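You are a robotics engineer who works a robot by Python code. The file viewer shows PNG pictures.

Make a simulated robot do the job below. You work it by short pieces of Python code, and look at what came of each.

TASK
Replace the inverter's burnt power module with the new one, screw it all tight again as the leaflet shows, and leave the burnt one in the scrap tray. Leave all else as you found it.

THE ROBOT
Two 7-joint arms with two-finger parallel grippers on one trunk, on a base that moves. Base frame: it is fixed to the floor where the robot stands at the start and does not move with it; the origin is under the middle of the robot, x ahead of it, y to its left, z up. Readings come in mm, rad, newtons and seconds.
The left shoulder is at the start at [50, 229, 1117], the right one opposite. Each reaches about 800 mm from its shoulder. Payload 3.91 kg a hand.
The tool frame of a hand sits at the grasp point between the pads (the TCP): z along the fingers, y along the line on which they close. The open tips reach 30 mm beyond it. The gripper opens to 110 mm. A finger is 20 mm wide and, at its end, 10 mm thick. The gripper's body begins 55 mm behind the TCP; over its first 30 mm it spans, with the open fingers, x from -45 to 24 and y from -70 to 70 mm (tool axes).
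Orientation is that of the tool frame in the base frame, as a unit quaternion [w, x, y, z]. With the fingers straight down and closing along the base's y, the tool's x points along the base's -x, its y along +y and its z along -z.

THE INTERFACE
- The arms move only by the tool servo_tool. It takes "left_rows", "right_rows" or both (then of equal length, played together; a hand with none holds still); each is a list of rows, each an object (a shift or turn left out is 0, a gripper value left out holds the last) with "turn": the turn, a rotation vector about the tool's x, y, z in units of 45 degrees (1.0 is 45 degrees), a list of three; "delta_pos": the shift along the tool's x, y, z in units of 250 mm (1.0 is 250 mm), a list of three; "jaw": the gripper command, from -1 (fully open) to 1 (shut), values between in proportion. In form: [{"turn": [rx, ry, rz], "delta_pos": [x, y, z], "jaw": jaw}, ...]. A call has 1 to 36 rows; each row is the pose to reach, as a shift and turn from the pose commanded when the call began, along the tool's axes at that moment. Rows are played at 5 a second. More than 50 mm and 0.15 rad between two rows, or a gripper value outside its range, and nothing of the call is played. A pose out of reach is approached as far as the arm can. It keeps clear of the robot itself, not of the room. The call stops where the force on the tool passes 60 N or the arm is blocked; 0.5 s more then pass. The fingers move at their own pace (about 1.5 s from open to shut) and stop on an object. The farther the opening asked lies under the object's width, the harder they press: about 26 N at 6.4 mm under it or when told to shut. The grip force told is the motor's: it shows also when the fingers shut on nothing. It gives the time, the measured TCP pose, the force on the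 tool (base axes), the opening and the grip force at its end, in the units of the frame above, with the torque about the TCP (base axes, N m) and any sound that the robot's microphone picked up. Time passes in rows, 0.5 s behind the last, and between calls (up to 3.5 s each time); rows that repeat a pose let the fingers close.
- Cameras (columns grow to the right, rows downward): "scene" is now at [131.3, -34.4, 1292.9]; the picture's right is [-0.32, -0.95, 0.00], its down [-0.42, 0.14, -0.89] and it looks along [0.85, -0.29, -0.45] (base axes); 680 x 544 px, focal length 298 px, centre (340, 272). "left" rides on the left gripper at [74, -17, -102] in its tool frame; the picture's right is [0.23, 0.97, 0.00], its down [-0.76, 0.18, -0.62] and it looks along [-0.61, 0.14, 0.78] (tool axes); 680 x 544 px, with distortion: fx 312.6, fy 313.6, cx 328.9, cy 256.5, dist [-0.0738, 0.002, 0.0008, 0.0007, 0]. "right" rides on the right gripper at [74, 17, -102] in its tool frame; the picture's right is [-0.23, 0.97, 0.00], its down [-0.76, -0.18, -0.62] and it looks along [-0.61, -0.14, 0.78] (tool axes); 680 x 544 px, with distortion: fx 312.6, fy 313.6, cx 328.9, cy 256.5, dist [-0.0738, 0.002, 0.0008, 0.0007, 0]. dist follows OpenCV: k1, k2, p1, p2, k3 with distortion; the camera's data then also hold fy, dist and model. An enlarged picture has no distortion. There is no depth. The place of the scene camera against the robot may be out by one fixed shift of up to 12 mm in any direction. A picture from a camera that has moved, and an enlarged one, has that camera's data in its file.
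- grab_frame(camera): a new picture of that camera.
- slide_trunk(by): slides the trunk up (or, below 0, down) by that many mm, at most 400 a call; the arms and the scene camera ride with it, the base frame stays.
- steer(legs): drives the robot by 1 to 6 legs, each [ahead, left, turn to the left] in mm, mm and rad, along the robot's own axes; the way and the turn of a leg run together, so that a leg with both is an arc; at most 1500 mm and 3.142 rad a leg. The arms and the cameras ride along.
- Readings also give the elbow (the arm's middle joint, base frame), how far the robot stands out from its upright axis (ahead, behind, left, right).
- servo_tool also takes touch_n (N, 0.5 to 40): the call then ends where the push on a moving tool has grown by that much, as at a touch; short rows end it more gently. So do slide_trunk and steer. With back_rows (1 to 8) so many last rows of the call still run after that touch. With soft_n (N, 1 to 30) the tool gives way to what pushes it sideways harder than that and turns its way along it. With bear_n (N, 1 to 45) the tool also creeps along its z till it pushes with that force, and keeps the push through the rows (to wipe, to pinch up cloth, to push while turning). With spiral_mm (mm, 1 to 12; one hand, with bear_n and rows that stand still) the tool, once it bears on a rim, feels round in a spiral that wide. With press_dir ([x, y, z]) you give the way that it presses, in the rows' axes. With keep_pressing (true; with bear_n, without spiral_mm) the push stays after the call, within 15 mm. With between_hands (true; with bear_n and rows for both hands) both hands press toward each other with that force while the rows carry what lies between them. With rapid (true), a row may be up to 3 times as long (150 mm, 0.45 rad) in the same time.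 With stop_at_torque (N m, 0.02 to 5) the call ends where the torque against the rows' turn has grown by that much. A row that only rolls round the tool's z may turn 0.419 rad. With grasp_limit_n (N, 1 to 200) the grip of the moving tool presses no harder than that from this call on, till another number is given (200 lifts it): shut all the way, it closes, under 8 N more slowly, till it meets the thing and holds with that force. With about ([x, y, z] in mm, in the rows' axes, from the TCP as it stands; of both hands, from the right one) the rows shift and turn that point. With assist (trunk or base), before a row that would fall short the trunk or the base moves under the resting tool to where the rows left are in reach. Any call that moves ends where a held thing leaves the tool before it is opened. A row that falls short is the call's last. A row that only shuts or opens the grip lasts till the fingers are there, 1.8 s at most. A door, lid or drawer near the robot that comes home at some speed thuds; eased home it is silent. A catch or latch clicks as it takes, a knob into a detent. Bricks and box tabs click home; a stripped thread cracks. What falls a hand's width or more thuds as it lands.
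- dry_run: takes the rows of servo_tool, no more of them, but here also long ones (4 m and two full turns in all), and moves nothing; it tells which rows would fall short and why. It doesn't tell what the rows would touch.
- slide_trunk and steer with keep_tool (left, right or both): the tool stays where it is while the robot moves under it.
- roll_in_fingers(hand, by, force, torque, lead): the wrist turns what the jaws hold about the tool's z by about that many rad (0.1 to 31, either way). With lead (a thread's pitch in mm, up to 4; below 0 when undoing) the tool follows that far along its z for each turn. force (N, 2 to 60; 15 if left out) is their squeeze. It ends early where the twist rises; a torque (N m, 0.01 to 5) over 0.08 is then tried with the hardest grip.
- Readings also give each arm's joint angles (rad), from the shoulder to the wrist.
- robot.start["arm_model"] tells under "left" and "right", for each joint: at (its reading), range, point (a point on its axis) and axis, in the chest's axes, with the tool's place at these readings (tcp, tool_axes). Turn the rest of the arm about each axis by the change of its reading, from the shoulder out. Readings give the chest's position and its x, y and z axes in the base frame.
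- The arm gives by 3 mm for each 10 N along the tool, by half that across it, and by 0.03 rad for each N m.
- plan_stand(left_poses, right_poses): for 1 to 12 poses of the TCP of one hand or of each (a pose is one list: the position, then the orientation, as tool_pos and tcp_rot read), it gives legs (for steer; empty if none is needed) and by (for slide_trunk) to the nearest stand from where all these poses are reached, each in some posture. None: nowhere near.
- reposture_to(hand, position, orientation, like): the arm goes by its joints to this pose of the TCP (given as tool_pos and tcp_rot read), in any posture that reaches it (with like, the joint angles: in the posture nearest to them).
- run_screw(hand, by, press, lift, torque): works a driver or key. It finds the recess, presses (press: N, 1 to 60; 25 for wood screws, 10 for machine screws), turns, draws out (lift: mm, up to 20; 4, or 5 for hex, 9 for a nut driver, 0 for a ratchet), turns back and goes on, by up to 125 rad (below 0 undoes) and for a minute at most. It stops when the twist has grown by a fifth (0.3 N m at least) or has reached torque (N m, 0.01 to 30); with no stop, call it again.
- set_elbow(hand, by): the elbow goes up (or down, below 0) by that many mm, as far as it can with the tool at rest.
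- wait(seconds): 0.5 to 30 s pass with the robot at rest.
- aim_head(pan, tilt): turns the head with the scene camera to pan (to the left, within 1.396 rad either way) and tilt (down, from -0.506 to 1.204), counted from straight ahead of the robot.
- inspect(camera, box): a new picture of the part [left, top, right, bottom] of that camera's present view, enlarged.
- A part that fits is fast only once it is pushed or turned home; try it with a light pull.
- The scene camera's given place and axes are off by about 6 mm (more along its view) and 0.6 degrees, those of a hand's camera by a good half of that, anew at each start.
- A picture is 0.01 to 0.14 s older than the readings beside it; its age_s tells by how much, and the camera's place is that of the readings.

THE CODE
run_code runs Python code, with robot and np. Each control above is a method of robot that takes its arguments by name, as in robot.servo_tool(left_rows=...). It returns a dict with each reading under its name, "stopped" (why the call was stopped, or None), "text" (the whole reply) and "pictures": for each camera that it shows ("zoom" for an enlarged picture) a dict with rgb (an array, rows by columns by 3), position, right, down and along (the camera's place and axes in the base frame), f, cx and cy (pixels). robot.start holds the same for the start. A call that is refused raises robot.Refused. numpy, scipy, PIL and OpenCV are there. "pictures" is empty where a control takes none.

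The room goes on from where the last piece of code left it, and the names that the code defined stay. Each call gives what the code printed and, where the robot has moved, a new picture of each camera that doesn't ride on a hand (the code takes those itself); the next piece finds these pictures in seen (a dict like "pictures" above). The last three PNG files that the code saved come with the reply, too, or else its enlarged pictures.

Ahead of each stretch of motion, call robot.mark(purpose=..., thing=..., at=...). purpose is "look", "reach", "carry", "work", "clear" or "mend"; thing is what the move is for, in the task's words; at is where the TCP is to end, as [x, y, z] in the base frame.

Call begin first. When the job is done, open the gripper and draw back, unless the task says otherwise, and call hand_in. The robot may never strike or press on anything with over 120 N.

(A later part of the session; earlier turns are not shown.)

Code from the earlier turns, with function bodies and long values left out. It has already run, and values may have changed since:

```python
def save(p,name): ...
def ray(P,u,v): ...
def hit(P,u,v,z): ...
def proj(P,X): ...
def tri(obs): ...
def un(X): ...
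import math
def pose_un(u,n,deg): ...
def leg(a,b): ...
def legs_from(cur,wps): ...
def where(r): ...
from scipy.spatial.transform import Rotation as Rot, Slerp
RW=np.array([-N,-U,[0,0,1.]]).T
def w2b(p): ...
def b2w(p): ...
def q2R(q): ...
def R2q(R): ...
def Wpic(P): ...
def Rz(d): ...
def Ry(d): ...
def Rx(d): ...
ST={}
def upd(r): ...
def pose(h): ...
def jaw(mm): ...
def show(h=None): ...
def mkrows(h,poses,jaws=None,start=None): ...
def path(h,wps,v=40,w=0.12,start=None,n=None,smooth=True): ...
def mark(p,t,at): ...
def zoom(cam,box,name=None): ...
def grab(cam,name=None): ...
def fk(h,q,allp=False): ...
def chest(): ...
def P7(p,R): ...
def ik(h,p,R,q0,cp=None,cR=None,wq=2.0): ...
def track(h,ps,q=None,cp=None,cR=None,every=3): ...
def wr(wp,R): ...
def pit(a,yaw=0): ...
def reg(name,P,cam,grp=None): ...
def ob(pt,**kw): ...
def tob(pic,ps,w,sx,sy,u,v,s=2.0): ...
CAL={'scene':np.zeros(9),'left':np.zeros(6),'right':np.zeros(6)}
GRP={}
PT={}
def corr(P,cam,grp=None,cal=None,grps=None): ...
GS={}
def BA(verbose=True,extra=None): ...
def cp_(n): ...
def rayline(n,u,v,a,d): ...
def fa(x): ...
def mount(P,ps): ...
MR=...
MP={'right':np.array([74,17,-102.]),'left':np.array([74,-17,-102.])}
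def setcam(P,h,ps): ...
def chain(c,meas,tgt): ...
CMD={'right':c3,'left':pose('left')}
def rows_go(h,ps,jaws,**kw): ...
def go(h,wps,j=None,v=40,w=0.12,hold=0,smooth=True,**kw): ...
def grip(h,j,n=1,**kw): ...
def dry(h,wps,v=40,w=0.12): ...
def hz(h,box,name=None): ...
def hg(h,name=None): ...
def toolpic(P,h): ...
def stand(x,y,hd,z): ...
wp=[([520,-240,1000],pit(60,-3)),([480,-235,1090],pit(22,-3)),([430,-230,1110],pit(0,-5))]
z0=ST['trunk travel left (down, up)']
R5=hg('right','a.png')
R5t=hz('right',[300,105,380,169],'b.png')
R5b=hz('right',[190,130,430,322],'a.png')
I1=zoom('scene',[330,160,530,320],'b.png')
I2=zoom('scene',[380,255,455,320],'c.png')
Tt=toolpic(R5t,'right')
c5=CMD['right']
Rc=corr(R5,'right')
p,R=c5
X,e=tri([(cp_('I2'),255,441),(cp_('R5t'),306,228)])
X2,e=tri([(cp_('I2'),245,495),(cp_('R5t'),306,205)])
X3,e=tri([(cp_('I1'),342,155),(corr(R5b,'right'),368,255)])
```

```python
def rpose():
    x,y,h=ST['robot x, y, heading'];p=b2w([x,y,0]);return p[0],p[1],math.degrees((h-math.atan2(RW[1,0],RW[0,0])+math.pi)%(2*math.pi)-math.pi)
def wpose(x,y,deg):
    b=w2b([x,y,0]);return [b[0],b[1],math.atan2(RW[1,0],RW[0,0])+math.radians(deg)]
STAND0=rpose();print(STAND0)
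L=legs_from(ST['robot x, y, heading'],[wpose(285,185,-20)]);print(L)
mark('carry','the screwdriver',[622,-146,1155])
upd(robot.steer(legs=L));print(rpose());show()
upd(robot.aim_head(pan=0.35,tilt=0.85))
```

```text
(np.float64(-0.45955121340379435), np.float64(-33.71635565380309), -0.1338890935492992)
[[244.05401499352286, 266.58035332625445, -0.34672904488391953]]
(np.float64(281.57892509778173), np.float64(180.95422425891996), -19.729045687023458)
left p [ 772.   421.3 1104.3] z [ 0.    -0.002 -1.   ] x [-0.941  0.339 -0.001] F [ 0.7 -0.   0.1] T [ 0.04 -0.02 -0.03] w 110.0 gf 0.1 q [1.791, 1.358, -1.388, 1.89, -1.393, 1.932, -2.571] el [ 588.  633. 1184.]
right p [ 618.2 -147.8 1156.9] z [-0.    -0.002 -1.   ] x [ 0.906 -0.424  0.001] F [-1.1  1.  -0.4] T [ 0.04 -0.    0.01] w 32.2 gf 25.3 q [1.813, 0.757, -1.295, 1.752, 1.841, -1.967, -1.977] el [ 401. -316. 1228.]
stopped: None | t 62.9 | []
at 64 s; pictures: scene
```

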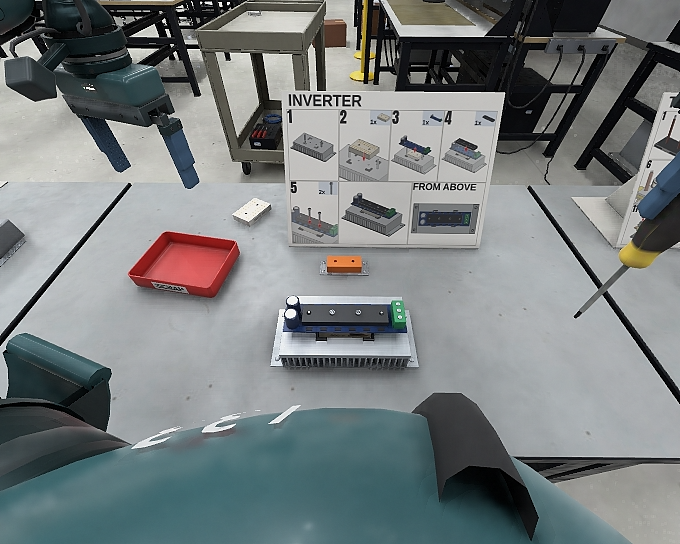

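```python
STAND1=rpose()
def camtool(h):
    P=grab(h);M=np.array([P['right'],P['down'],P['along']]).T;u,_,vt=np.linalg.svd(M);R=u@vt@MR[h].T;return P['position']-R@MP[h],R
def fktool(h):
    cp,cR=chest();P,R=fk(h,ST[h+'_joint angles']);u,_,vt=np.linalg.svd(cR@R);return cp+cR@P,u@vt
def avgpose(L,w=None):
    w=np.ones(len(L)) if w is None else np.array(w,float)
    return sum(a*p for a,(p,R) in zip(w,L))/w.sum(),Rot.from_matrix(np.array([R for p,R in L])).mean(weights=w).as_matrix()
Rd=Rz(STAND1[2]-STAND0[2])
for h in('left','right'):
    p,R=CMD[h];pr=(Rd@(p-[*STAND0[:2],0])+[*STAND1[:2],0],Rd@R)
    L=[pr,pose(h),camtool(h),fktool(h)]
    for a in L: print(h,a[0],a[1][:,2],a[1][:,0])
    CMD[h]=avgpose(L,[1,1,1,.5])
J=Wpic(seen['scene'])
J1=zoom('scene',[265,250,425,378],'a.png');J2=zoom('scene',[278,280,408,345],'b.png');J3=zoom('scene',[120,180,280,308],'c.png')
```

```text
left [ 770.501  423.186 1105.2  ] [ 0.  0. -1.] [-0.942  0.335  0.   ]
left [ 771.477  422.995 1104.1  ] [ 0.  0. -1.] [-0.941  0.339  0.   ]
left [ 773.561  422.247 1103.639] [-0.001  0.001 -1.   ] [-0.94   0.341  0.001]
left [ 771.929  423.125 1104.852] [ 0.     0.001 -1.   ] [-0.94   0.341 -0.   ]
right [ 621.648 -148.167 1155.   ] [ 0.  0. -1.] [ 0.909 -0.416 -0.   ]
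right [ 619.239 -148.878 1154.8  ] [-0.    -0.002 -1.   ] [ 0.906 -0.424  0.001]
right [ 619.508 -148.504 1156.138] [ 0.001 -0.002 -1.   ] [ 0.906 -0.424  0.002]
right [ 618.634 -148.301 1156.399] [-0.    -0.002 -1.   ] [ 0.905 -0.424  0.001]
at 64 s; pictures: a.png, b.png, c.png
```

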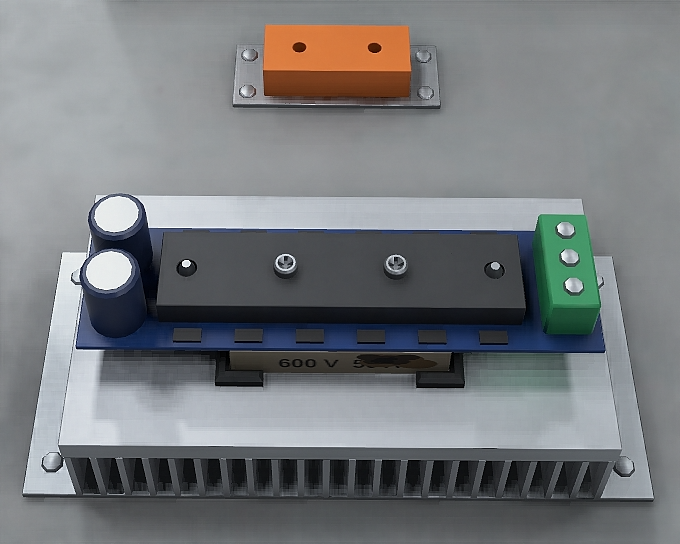

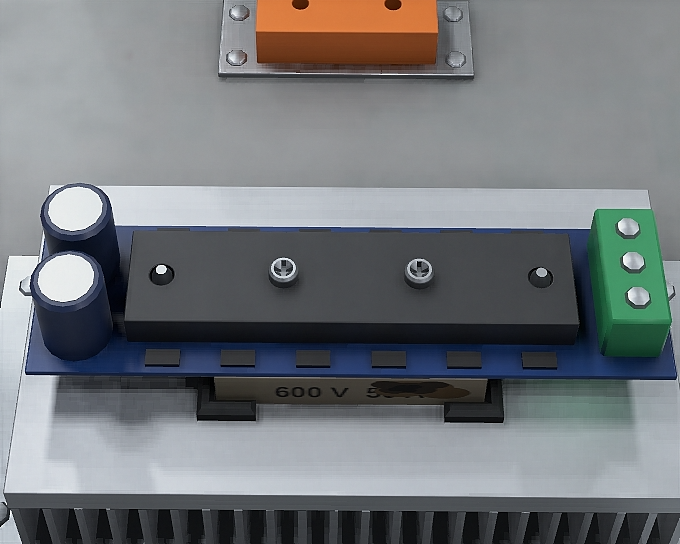

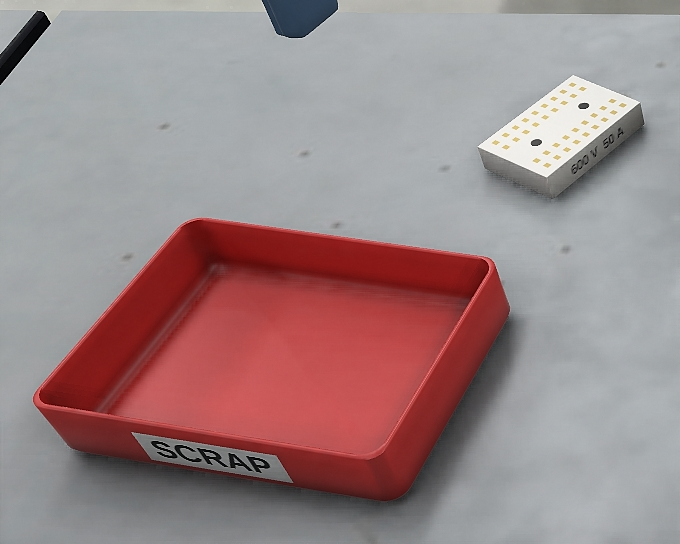

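```python
for h in('left','right'):
    p,R=CMD[h];CMD[h]=(p,avgpose([pose(h),camtool(h),fktool(h)])[1])
for P in(J1,J2,J3,J): P['hd']=-20
for n in('J1','J2','J3'): reg(n,globals()[n],'scene','J')
GS['J']=[3,3,3,2,2,1.5]
ob('plFR',J1=(654,498));ob('plBR',J1=(611,257));ob('skFR',J1=(621,448));ob('skBR',J1=(581,199));ob('skFL',J1=(60,445))
ob('plFL',J1=(24,494),F2=(33,410),Z2=(72,260));ob('hoL',J1=(299,47));ob('hoR',J1=(374,47))
ob('scL',J1=(285,262),J2=(283,268));ob('scR',J1=(396,263),J2=(419,269));ob('pcbFR',J1=(606,350))
ob('pcbFL',J1=(77,347),F4=(18,247),Z2=(116,179))
ob('pinL',J2=(161,269),F4=(155,168));ob('pinR',J2=(541,272),F4=(500,189))
ob('barFL',J2=(125,321),F4=(111,201));ob('barFR',J2=(579,324),F4=(523,228));ob('barBL',J2=(133,232),F4=(142,148));ob('barBR',J2=(570,235),F4=(541,170))
ob('capF',J2=(67,276),F4=(55,148),Z2=(139,141));ob('capB',J2=(75,208),F4=(84,107),Z2=(169,136))
ob('tsM',J2=(632,260),F4=(580,177))
ob('nh1',J3=(536,142),F3=(499,160));ob('nh2',J3=(583,105),F3=(547,139))
ob('nc1',J3=(478,147),F3=(449,160));ob('nc2',J3=(547,178),F3=(498,181));ob('nc3',J3=(640,102),F3=(598,139));ob('nc4',J3=(573,75),F3=(546,120))
ob('trFL',J3=(35,402,4),F3=(35,283,4));ob('trFR',J3=(379,456,4),F3=(294,329,4));ob('trBR',J3=(493,259,4),F3=(430,217,4));ob('trBL',J3=(191,218,4),F3=(193,183,4))
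BA()
```

```text
{'scene': array([-3.56 ,  0.547, -3.385,  4.012, -1.146, -3.633, -5.105, -3.657,  3.248]), 'left': array([ 0.,  0., -0., -0., -0., -0.]), 'right': array([-1.153, -4.717, -1.491, -0.899,  0.312,  1.955])} [np.float64(1.032866449110091), np.float64(29.627949430410624)] cost 33.9 n 363
sd [2.297 2.627 2.132 2.642 2.603 2.334 2.625 2.949 3.309 5.    5.    5.    2.5   2.5   3.5   2.812 3.275 2.329 0.545 0.639 1.107]
barBL [663.814 224.    916.664] [2.324 2.157 1.761]
barBR [663.698  91.768 917.016] [2.083 1.531 1.525]
barFL [632.758 223.514 916.611] [2.188 2.134 1.707]
barFR [633.672  91.912 915.14 ] [1.952 1.51  1.474]
capB [661.206 239.271 932.74 ] [2.242 2.239 1.556]
capF [637.372 239.343 932.512] [2.167 2.231 1.548]
dhole [ 519.036 -231.336  870.724] [1.149 0.379 0.777]
dtip [ 704.642 -269.901  846.684] [1.5   0.784 0.996]
hoL [809.717 176.422 862.659] [2.529 2.057 1.624]
hoR [809.594 140.444 862.727] [2.481 1.906 1.576]
nc1 [963.976 425.173 858.273] [6.625 4.602 4.118]
nc2 [934.957 380.078 860.022] [5.874 3.977 3.777]
nc3 [1011.512  341.823  855.056] [6.859 3.827 4.021]
nc4 [1035.963  386.19   856.143] [7.554 4.393 4.288]
nh1 [970.909 394.421 856.587] [6.512 4.256 4.019]
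nh2 [1005.794  374.442  856.478] [6.946 4.149 4.093]
pcbBR [675.118  63.741 903.664] [1.89  1.481 1.195]
pcbFL [622.881 252.685 903.919] [2.16  2.307 1.637]
pcbFR [623.294  62.858 904.158] [1.674 1.391 1.112]
pinL [649.015 214.189 919.112] [2.235 2.094 1.705]
pinR [649.16  102.018 918.704] [2.029 1.562 1.503]
plBR [704.171  38.421 842.98 ] [1.912 1.397 1.338]
plFL [594.136 277.546 843.555] [2.11  2.434 1.857]
plFR [594.742  38.184 842.569] [1.589 1.298 1.202]
scL [648.784 178.238 920.147] [2.041 1.898 1.461]
scR [648.996 138.147 919.995] [1.956 1.71  1.381]
skBR [703.91   58.504 885.361] [1.915 1.459 1.25 ]
skFL [593.731 257.509 885.787] [2.085 2.326 1.717]
skFR [594.553  58.442 885.444] [1.594 1.368 1.101]
spot1 [ 501.414 -185.742  839.741] [1.281 0.436 1.013]
spot2 [ 712.541 -180.48   839.664] [1.802 0.761 1.153]
stand [ 871.435 -140.266  843.263] [3.703 1.278 1.778]
trBL [882.378 547.605 875.721] [11.026  9.257  7.878]
trBR [852.659 385.609 876.748] [8.941 5.589 6.699]
trFL [758.679 568.391 875.834] [7.535 8.328 6.699]
trFR [730.426 406.973 874.496] [6.134 5.208 5.783]
tsM [649.485  76.079 924.816] [1.991 1.455 1.449]
  res ('pcbFR', 'Z2') [-3.194 -1.958]
at 64 s; pictures: none, as the robot has not moved
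```

```python
RD=pit(0,-90)
wp=[([645,-20,1085],pit(0,-75)),([649,35,1060],RD)]
dry('right',wp+[([649,57,1060],RD),([649,50,1125],RD),([649,138,1118],RD),([649,178,1118],RD)])
mark('mend','the screwdriver',[649,56,1060])
go('right',wp,v=35);show('right')
K1=hz('right',[270,70,410,182],'a.png')
```

```text
17 every row is in reach
right p [ 646.3   33.6 1060.6] z [ 0.004  0.002 -1.   ] x [ 0.003 -1.    -0.002] F [ 1.1  0.3 -0.7] T [ 0.    0.   -0.01] w 32.2 gf 24.6 q [1.866, 0.332, -1.616, 1.791, 1.85, -1.555, -0.469] el [ 495. -223. 1249.]
stopped: None | t 67.1 | ["right joints allow a turn about the tool's z of: [4.014, -2.443]"]
at 67 s; pictures: scene, a.png
```

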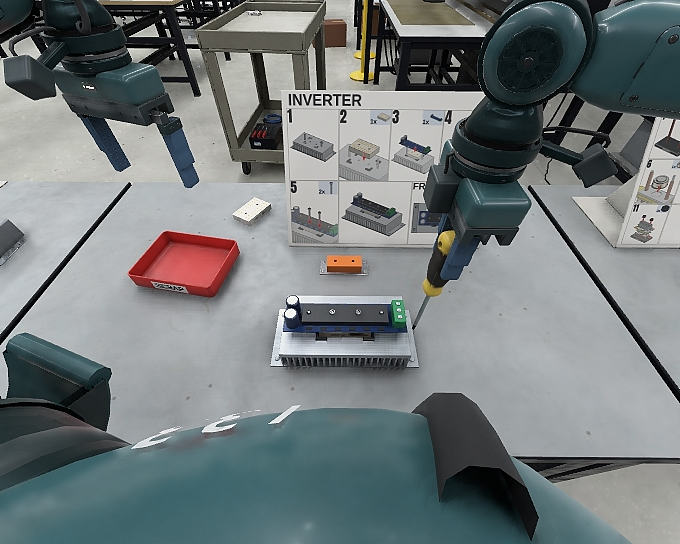

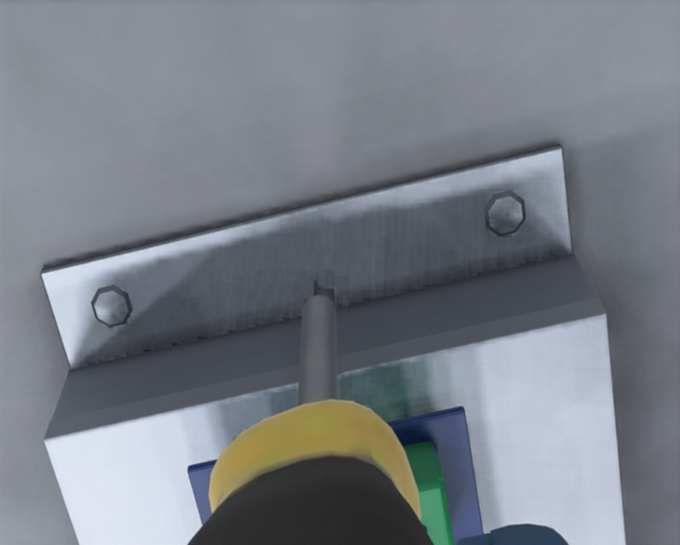

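```python
reg('K1',K1,'right','K1');GS['K1']=[3,3,3,1,1,1]
ob('plFR',K1=(561,147));ob('plBR',K1=(42,270));ob('skFR',K1=(606,314));ob('skBR',K1=(45,440));ob('pcbFR',K1=(463,407));ob('pcbBR',K1=(189,466))
BA(False);print(CAL,GRP['K1'],PT['skFR'],PT['skBR'],PT['scR'],PT['scL'])
Tt=toolpic(K1,'right');print('tip',hit(Tt,320,296,181))
Kc=corr(K1,'right');yf=(hit(Kc,606,314,PT['skFR'][2])+hit(Kc,45,440,PT['skFR'][2]))/2;print(yf)
go('right',[([649,yf[1]-3+1.0,1060],RD)],v=5,hold=2,touch_n=8);show('right')
K2=hz('right',[270,70,410,182],'a.png')
```

```text
{'scene': array([-4.838,  2.523, -2.313,  3.856, -1.576, -3.106, -3.931, -3.246,  2.706]), 'left': array([-0.,  0., -0., -0., -0., -0.]), 'right': array([-2.029, -1.39 , -1.62 , -1.39 ,  0.144,  2.337])} [ 0.309 -1.144  3.656 -0.266  0.41   0.59 ] [595.454  57.841 884.628] [704.73   57.627 884.354] [650.118 137.273 918.945] [650.003 177.325 919.069]
tip [ -8.867   2.072 181.   ]
[650.305  56.958 884.628]
right p [ 647.3   55.7 1061.5] z [ 0.004  0.002 -1.   ] x [ 0.006 -1.    -0.002] F [ 0.  -1.1 -0.5] T [-0.1   0.   -0.01] w 32.1 gf 24.2 q [1.864, 0.267, -1.607, 1.763, 1.852, -1.555, -0.435] el [ 504. -207. 1249.]
stopped: None | t 68.8 | ["right joints allow a turn about the tool's z of: [4.014, -2.618]"]
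at 69 s; pictures: scene, a.png
```

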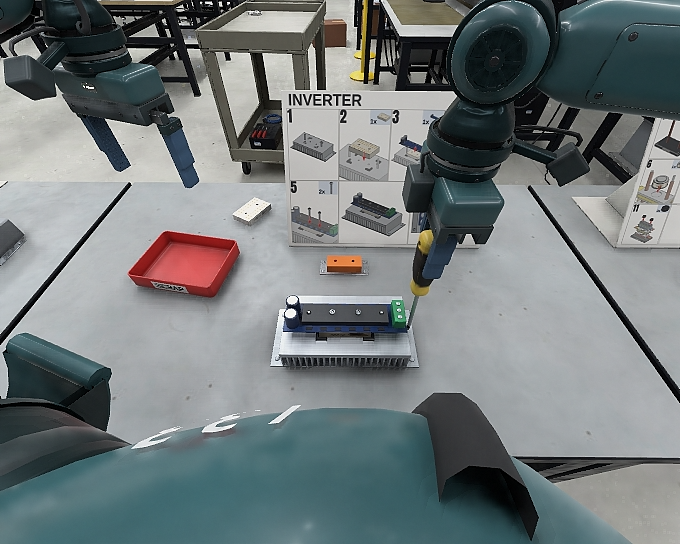

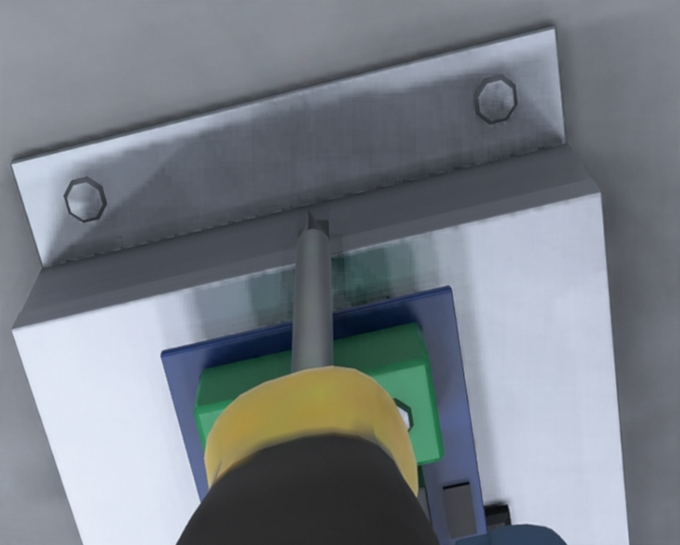

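```python
Tt=toolpic(K2,'right');print('tip',hit(Tt,315,231,181))
reg('K2',K2,'right','K1');ob('plFR',K2=(554,27));ob('plBR',K2=(12,161));ob('skFR',K2=(600,192));ob('skBR',K2=(13,329));ob('pcbFR',K2=(451,287));ob('pcbBR',K2=(162,352))
mark('reach','the right screw',[651,137,1118])
go('right',[([649,50,1075],RD),([649,55,1128],RD),([651.5,120,1128],RD),([652,137,1117],RD)],v=25);show('right')
K3=hz('right',[295,85,375,149],'a.png');K3s=zoom('scene',[320,270,400,334],'b.png')
```

```text
tip [  2.51    3.618 181.   ]
right p [ 651.   136.8 1118.1] z [ 0.005  0.004 -1.   ] x [ 0.006 -1.    -0.004] F [-0.1  0.5 -0.9] T [ 0.04 -0.02  0.01] w 32.0 gf 24.0 q [1.974, 0.024, -1.531, 1.552, 1.97, -1.62, -0.377] el [ 527. -136. 1282.]
stopped: None | t 71.0 | ["right joints allow a turn about the tool's z of: [3.84, -2.618]"]
at 71 s; pictures: scene, a.png, b.png
```

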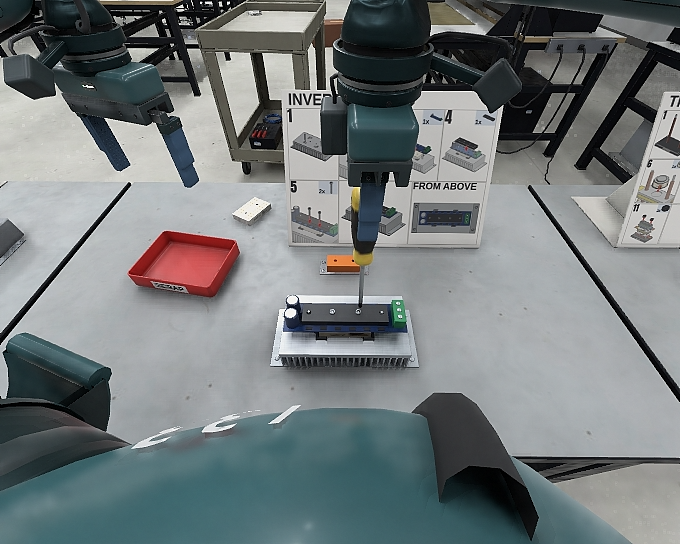

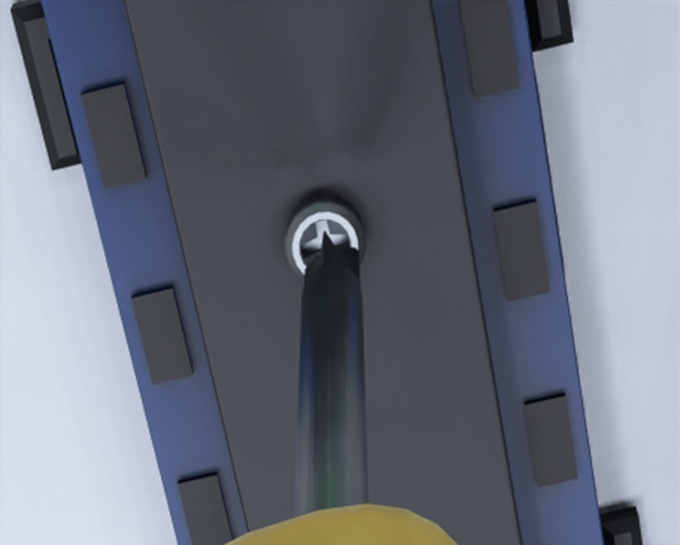

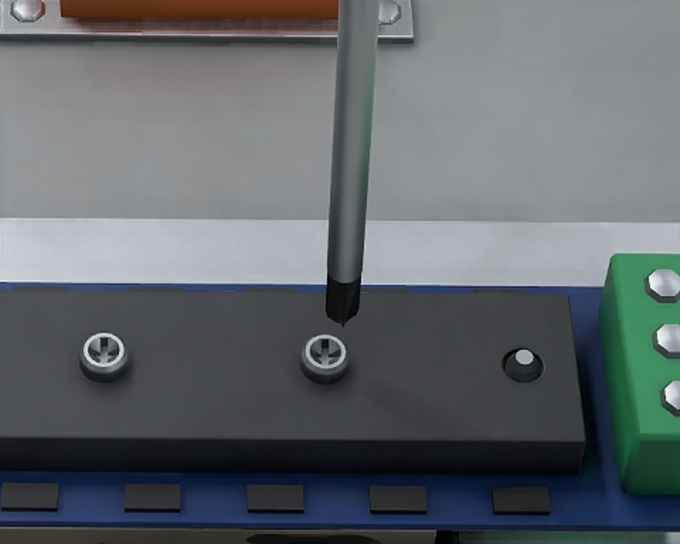

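```python
K3s['hd']=-20;reg('K3',K3,'right','K1');reg('K3s',K3s,'scene','K3s');GS['K3s']=GS['J']
ob('scR',K3=(325,244),K3s=(325,351));ob('scL',K3s=(104,349));ob('pinR',K3s=(524,357));ob('barFR',K3s=(585,441));ob('barBR',K3s=(569,295))
BA(False);print(CAL,GRP['K1'],GRP['K3s'],PT['scR'],PT['scL'])
A_,B_=cp_('K3'),cp_('K3s')
S,e=tri([(A_,325,244),(B_,325,351)]);print('screw',S,e)
Rt,e=tri([(A_,332,290),(B_,344,279)]);print('root',Rt,e)
Tp,e=tri([(A_,330,262),(B_,343,326)]);print('tip',Tp,e,Tp-S)
p,R=CMD['right'];print('tool tip',R.T@(Tp-p),R.T@(Rt-p))
print(proj(A_,Tp),proj(A_,Rt),proj(A_,Tp+[0,-3,3]))
```

```text
{'scene': array([-4.422,  2.525, -2.867,  3.266, -0.884, -3.393, -2.387, -4.404,  2.158]), 'left': array([ 0., -0., -0., -0., -0.,  0.]), 'right': array([ 0.031, -2.28 , -2.946, -1.21 ,  0.034,  3.299])} [-0.984 -0.683  8.599 -0.012  1.133 -0.33 ] [-0.988 -0.298  0.184 -0.251 -0.344  0.531] [649.738 136.39  919.246] [649.595 176.155 919.376]
screw [649.718 136.356 919.316] [0.13, 0.13]
root [648.697 134.652 943.606] [0.49, 0.49]
tip [648.609 134.684 929.959] [1.21, 1.21] [-1.109 -1.671 10.643]
tool tip [  2.316   3.391 187.041] [  2.348   3.303 173.394]
[332.929 249.813] [333.225 284.867] [327.187 227.153]
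at 71 s; pictures: none, as the robot has not moved
```

```python
mark('work','the right screw',[653,139,1105])
p,R=CMD['right'];OVER_R=p+[1.2,1.8,-4.6]
go('right',[(OVER_R,R)],v=10)
r=upd(robot.run_screw(hand='right',by=-25,press=10,lift=4));print(r['text']);show('right')
K4s=zoom('scene',[320,270,400,334],'b.png');K4=zoom('right',[295,85,375,149],'a.png')
```

```text
time: 134.1
left_tool_pos: [703.4, -764.0, 1104.3]
left_tcp_rot: [0.001, 0.929, -0.369, 0.0]
left_wrist_force: [1.2, 0.5, -0.1]
left_torque: [0.01, -0.01, 0.02]
left_grip_width: 110.0
left_grip_force: 0.0
left_joint angles: [1.792, 1.356, -1.386, 1.89, -1.391, 1.934, -2.571]
left_elbow: [790.3, -1031.7, 1184.8]
right_tool_pos: [929.7, -546.8, 1111.1]
right_tcp_rot: [0.009, -0.022, 1.0, -0.005]
right_wrist_force: [1.0, -0.8, -1.6]
right_torque: [-0.02, -0.02, -0.03]
right_grip_width: 31.5
right_grip_force: 22.9
right_joint angles: [1.723, -0.01, -1.286, 1.553, 1.745, -1.857, -2.325]
right_elbow: [1129.3, -341.2, 1213.5]
trunk travel left (down, up): [-382.0, 121.0]
robot x, y, heading: [1248.7, -735.9, 2.388]
stands out: [453.0, 295.0, 590.0, 295.0]
chest position: [1247.8, -734.5, 1163.0]
chest axes: [[-0.7284, 0.6852, 0.0], [-0.6852, -0.7284, 0.0], [0.0, 0.0, 1.0]]
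head pan, tilt: [0.353, 0.852]
turned: -8.447
right p [ 649.8  133.8 1111.1] z [-0.021  0.002 -1.   ] x [ 0.9    0.436 -0.018] F [-1.2  0.3 -1.6] T [ 0.01  0.03 -0.03] w 31.5 gf 22.9 q [1.723, -0.01, -1.286, 1.553, 1.745, -1.857, -2.325] el [ 548. -134. 1214.]
stopped: None | t 134.1 | ['turned: -8.447']
at 134 s; pictures: scene, b.png, a.png
```

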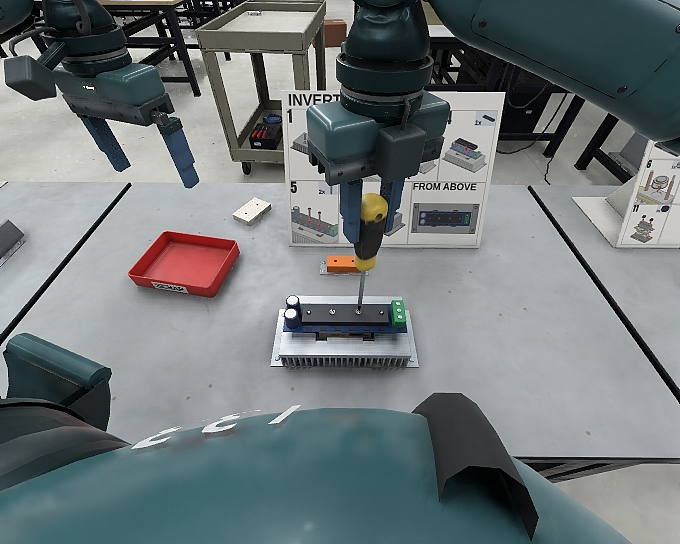

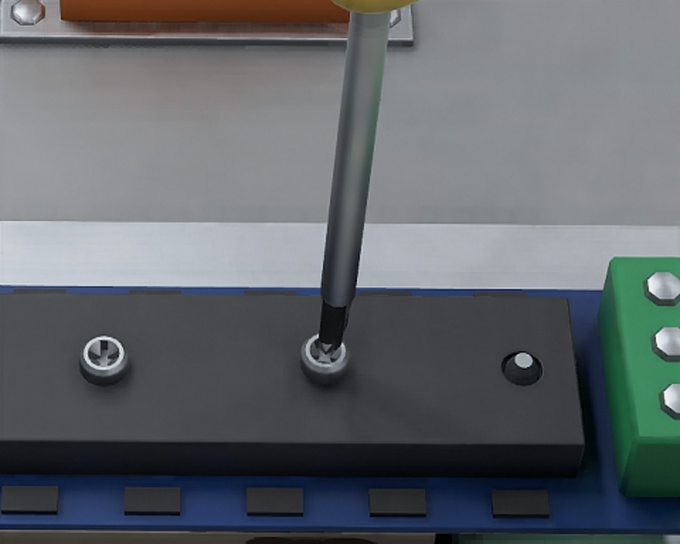

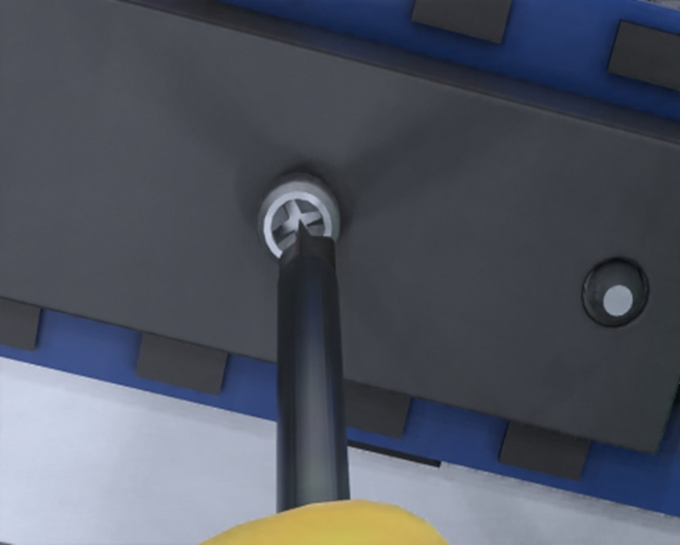

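```python
def est(h): return avgpose([pose(h),camtool(h),fktool(h)],[1,1,.5])
CMD['right']=est('right');print(CMD['right'])
setcam(K4,'right',CMD['right']);K4s['hd']=-20
reg('K4',K4,'right','K4');reg('K4s',K4s,'scene','K4s');GS['K4s']=GS['J'];GS['K4']=[2,2,2,1,1,1]
ob('scL',K4s=(104,353));ob('pinR',K4s=(523,360),K4=(618,300));ob('barFR',K4s=(584,445),K4=(658,452));ob('barBR',K4s=(568,298));ob('scR2',K4=(298,226),K4s=(325,353))
BA(False);print(CAL,GRP['K4'],PT['scR2'],PT['scL'],PT['pinR'])
A_,B_=cp_('K4'),cp_('K4s')
Rt,e=tri([(A_,307,272),(B_,338,299)]);p,R=CMD['right'];print(R.T@(Rt-p),e)
Tt=toolpic(K4,'right');print(hit(Tt,307,272,173.4),hit(toolpic(K3,'right'),332,290,173.4))
```

```text
(array([ 649.531,  133.26 , 1111.07 ]), array([[ 0.9  ,  0.435, -0.021],
       [ 0.435, -0.9  ,  0.002],
       [-0.018, -0.011, -1.   ]]))
{'scene': array([-4.564,  2.492, -2.987,  3.349, -0.859, -3.408, -2.304, -4.368,  2.213]), 'left': array([ 0., -0.,  0.,  0.,  0., -0.]), 'right': array([-0.23 , -2.158, -2.974, -1.228,  0.011,  3.308])} [-0.097  0.097 -0.01  -0.069 -0.066  0.096] [649.844 136.131 919.477] [649.662 176.199 919.251] [649.786 100.266 917.687]
[  4.384   0.663 174.752] [0.18, 0.18]
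[  4.953   0.546 173.4  ] [  2.708   2.637 173.4  ]
at 134 s; pictures: none, as the robot has not moved
```

```python
TIP=np.array([4.9,0.5,187.])
def tipat(X,R): return (np.array(X,float)-R@TIP,R)
tg=tipat([649.7,176.2,926.5],RD)
mark('reach','the left screw',tg[0])
go('right',[tipat([649.8,142,931],pit(0,5)),tipat([649.7,171,931],pit(0,-75)),tg],v=20,w=0.14);show('right')
K5s=zoom('scene',[300,270,380,334],'b.png');K5=hz('right',[295,85,375,149],'a.png')
```

```text
right p [ 651.1  183.  1113.8] z [-0.004 -0.002 -1.   ] x [-0.003 -1.     0.002] F [ 0.9  0.3 -1.1] T [-0.02  0.04 -0.02] w 31.5 gf 22.6 q [2.005, -0.115, -1.555, 1.443, 2.005, -1.592, -0.347] el [ 532.  -93. 1290.]
stopped: None | t 138.0 | ["right joints allow a turn about the tool's z of: [3.84, -2.618]"]
at 138 s; pictures: scene, b.png, a.png
```

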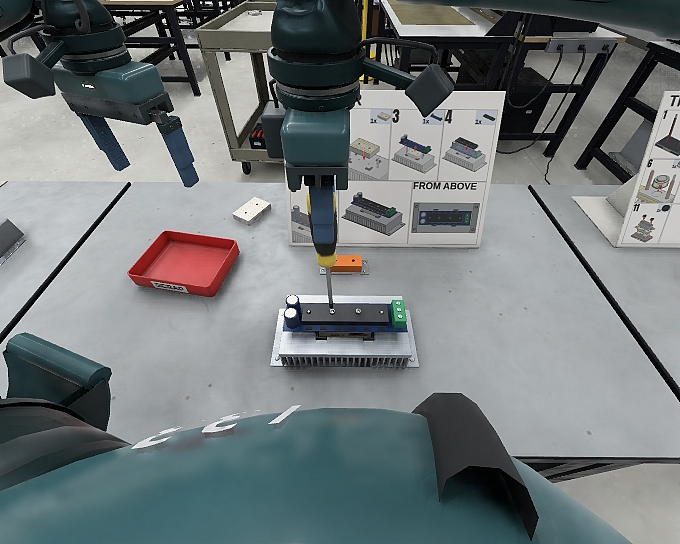

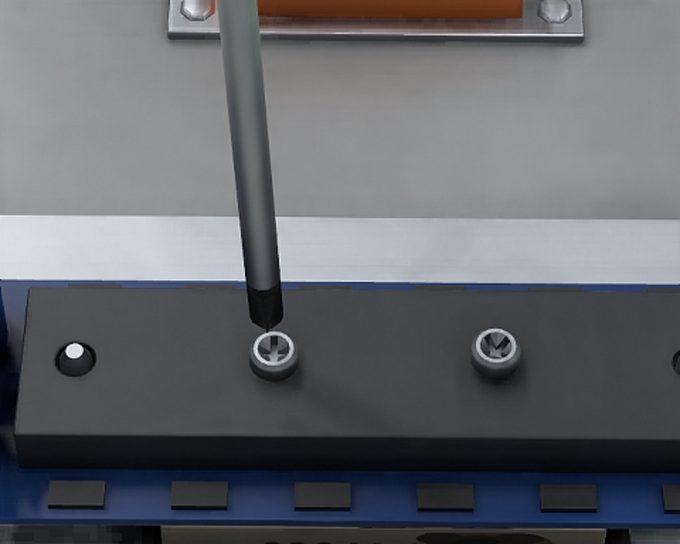

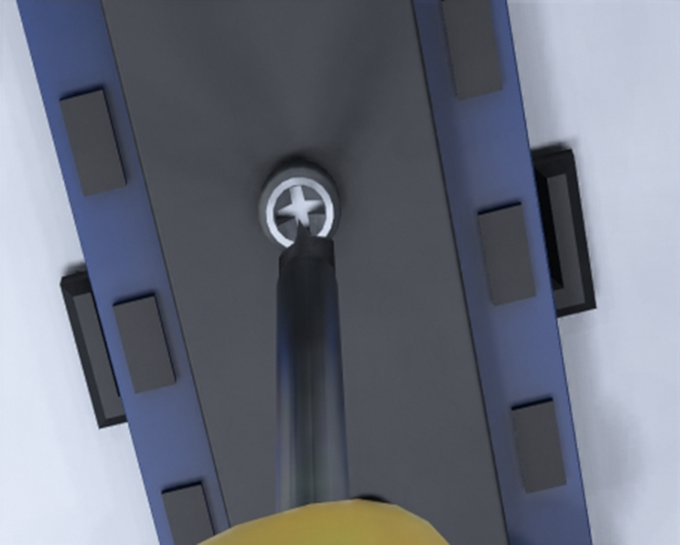

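```python
K5s['hd']=-20
A_,B_=corr(K5,'right','K1'),corr(K5s,'scene','K3s')
S,e=tri([(A_,300,213),(B_,274,348)]);Tp,e2=tri([(A_,306,243),(B_,268,329)]);print(S,e,Tp-S,e2)
mark('work','the left screw',[650,180,1105])
r=upd(robot.run_screw(hand='right',by=-8,press=10,lift=4));show('right')
K6s=zoom('scene',[300,270,380,334],'b.png');K6=zoom('right',[295,85,375,149],'a.png')
```

```text
[649.864 176.246 919.033] [0.02, 0.02] [-0.418  1.195  6.876] [0.24, 0.24]
right p [ 649.5  176.8 1106.1] z [-0.029  0.004 -1.   ] x [ 0.999  0.027 -0.029] F [-0.7  0.  -0.7] T [0.09 0.01 0.01] w 31.4 gf 22.8 q [1.731, -0.134, -1.299, 1.461, 1.735, -1.84, -1.874] el [ 554.  -95. 1216.]
stopped: None | t 176.2 | ['turned: -7.976']
at 176 s; pictures: scene, b.png, a.png
```

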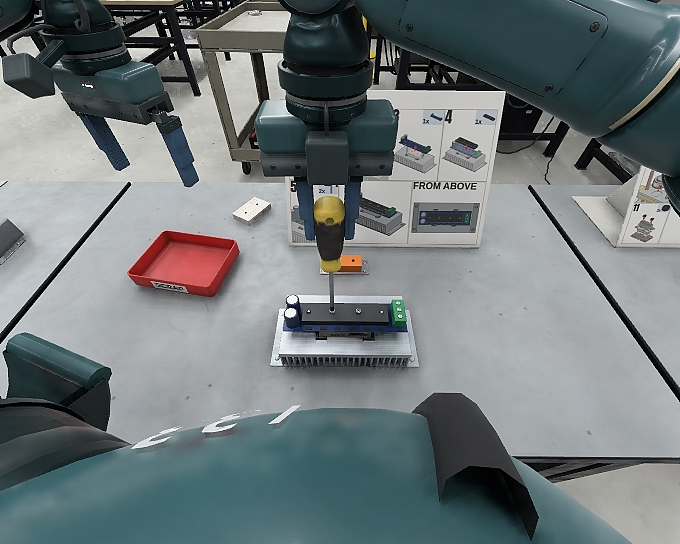

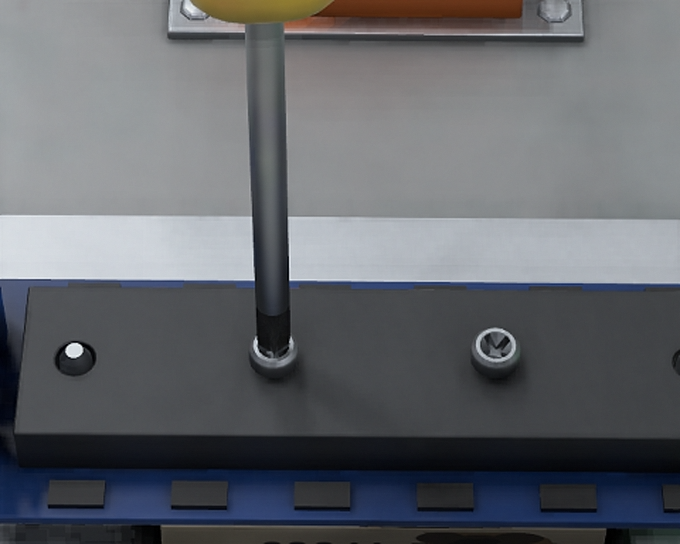

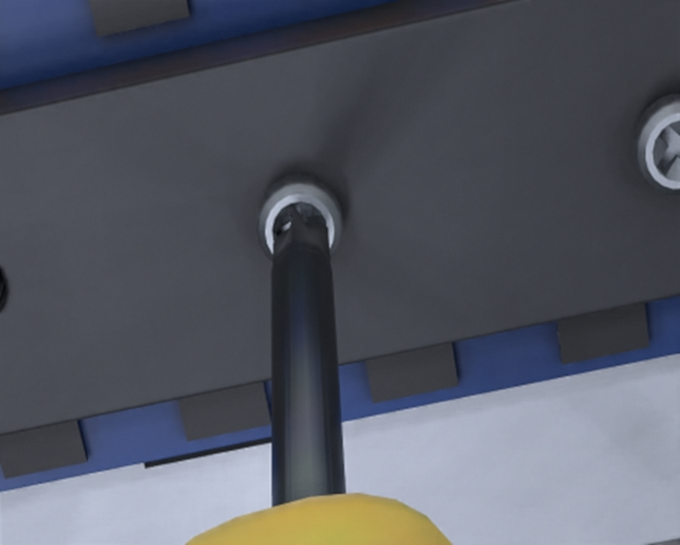

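```python
CMD['right']=est('right')
LD=pit(0,-90)
def both(wl,wr_,jl=None,jr=None,v=40,w=0.12,dryrun=False,delay_l=0,delay_r=0,**kw):
    a=path('left',wl,v,w,start=CMD['left']);b=path('right',wr_,v,w,start=CMD['right'])
    a=[CMD['left']]*delay_l+a;b=[CMD['right']]*delay_r+b
    n=max(len(a),len(b));a+=[a[-1]]*(n-len(a));b+=[b[-1]]*(n-len(b))
    kw2=dict(left_rows=mkrows('left',a,[jl]*n,start=CMD['left']),right_rows=mkrows('right',b,[jr]*n,start=CMD['right']))
    if dryrun: print(n,robot.dry_run(**kw2)['text'],min(np.linalg.norm((x[0]-y[0])[:2]) for x,y in zip(a,b)));return
    r=upd(robot.servo_tool(**kw2,**kw))
    if r['stopped'] is None and 'short' not in r['text']: CMD['left']=a[-1];CMD['right']=b[-1]
    else: CMD['left']=est('left');CMD['right']=est('right')
    return r
p,R=CMD['right'];PARK=(np.array([685,-100,1075.]),pit(0,-140))
wr_=[(p+[0,0,32],R),([655,60,1140],pit(0,-55)),([680,-70,1100],pit(0,-125)),PARK]
wl=[([650,200,1020],LD)]
both(wl,wr_,jl=jaw(30),w=0.14,delay_l=7,dryrun=True)
L0=hg('left');cL0=CMD['left']
mark('reach','the left screw',[650,200,1020])
both(wl,wr_,jl=jaw(30),w=0.14,delay_l=7);show()
L1=hg('left','a.png');P1=hg('right','b.png');cL1=CMD['left']
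```

```text
23 every row is in reach 275.1578125384532
left p [ 650.2  199.  1020.6] z [ 0.002  0.003 -1.   ] x [-0.001 -1.    -0.003] F [ 0.4 -0.1  0.6] T [-0.01  0.02  0.  ] w 30.1 gf 0.1 q [1.737, 0.792, -1.562, 2.22, -1.4, 1.606, 0.206] el [ 693.  495. 1198.]
right p [ 684.  -100.3 1076.4] z [ 0.001 -0.002 -1.   ] x [-0.765 -0.645  0.   ] F [-0.1  0.1 -1.3] T [-0.02 -0.01 -0.01] w 31.4 gf 22.2 q [1.892, 0.571, -1.669, 1.634, 1.843, -1.632, 0.01] el [ 441. -282. 1242.]
stopped: None | t 181.1 | ["left joints allow a turn about the tool's z of: [3.142, -2.793]", "right joints allow a turn about the tool's z of: [3.316, -2.967]"]
at 181 s; pictures: scene, a.png, b.png
```

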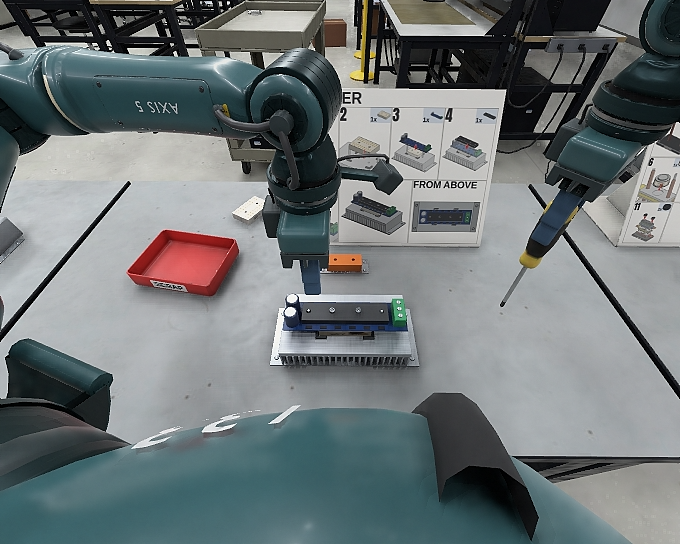

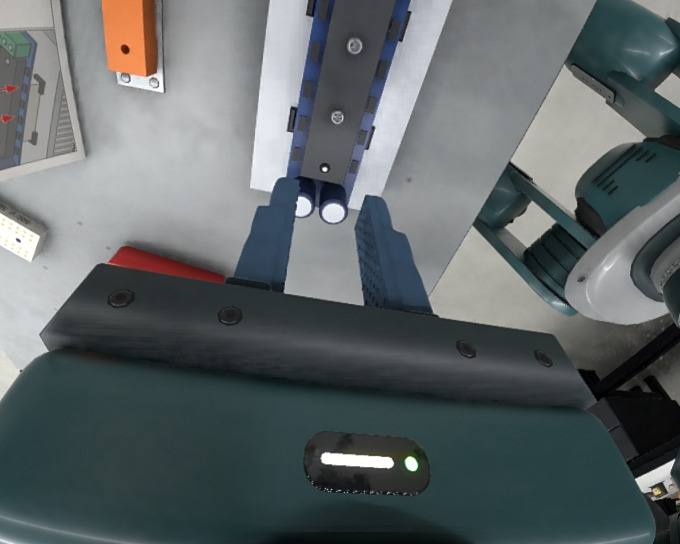

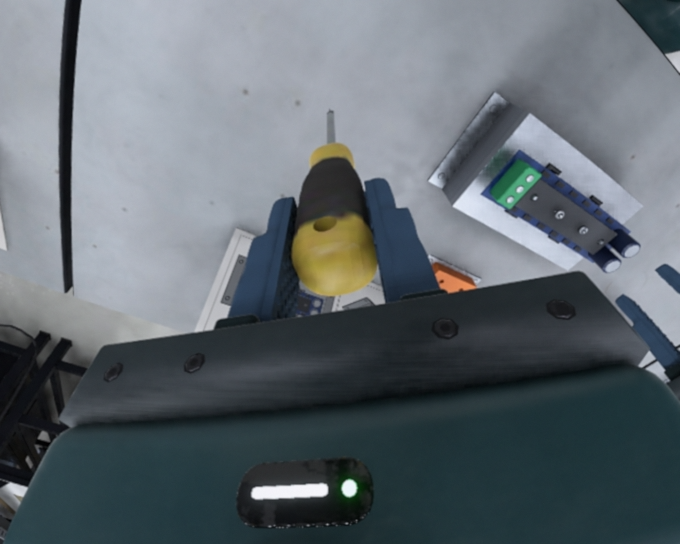

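```python
L1z=hz('left',[190,10,490,250],'a.png');P1z=hz('right',[500,150,680,330],'b.png');M1=zoom('scene',[270,245,410,357],'c.png');M1['hd']=-20
```

```text
at 181 s; pictures: a.png, b.png, c.png
```

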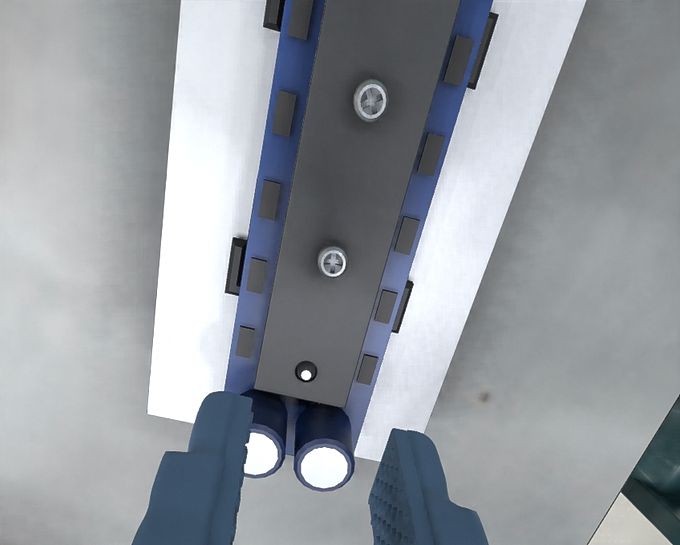

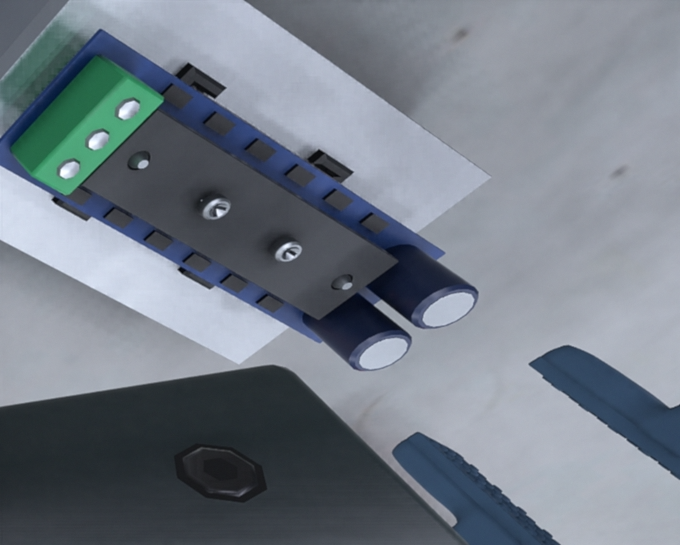

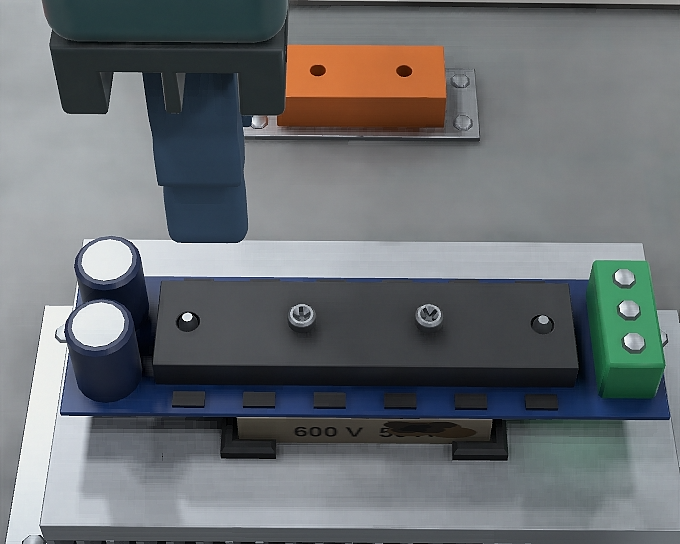

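```python
L1h=hz('left',[60,0,200,112],'a.png');L1n=hz('left',[0,180,110,268],'b.png');L1s=hz('left',[270,20,420,140],'c.png')
```

```text
at 181 s; pictures: a.png, b.png, c.png
```

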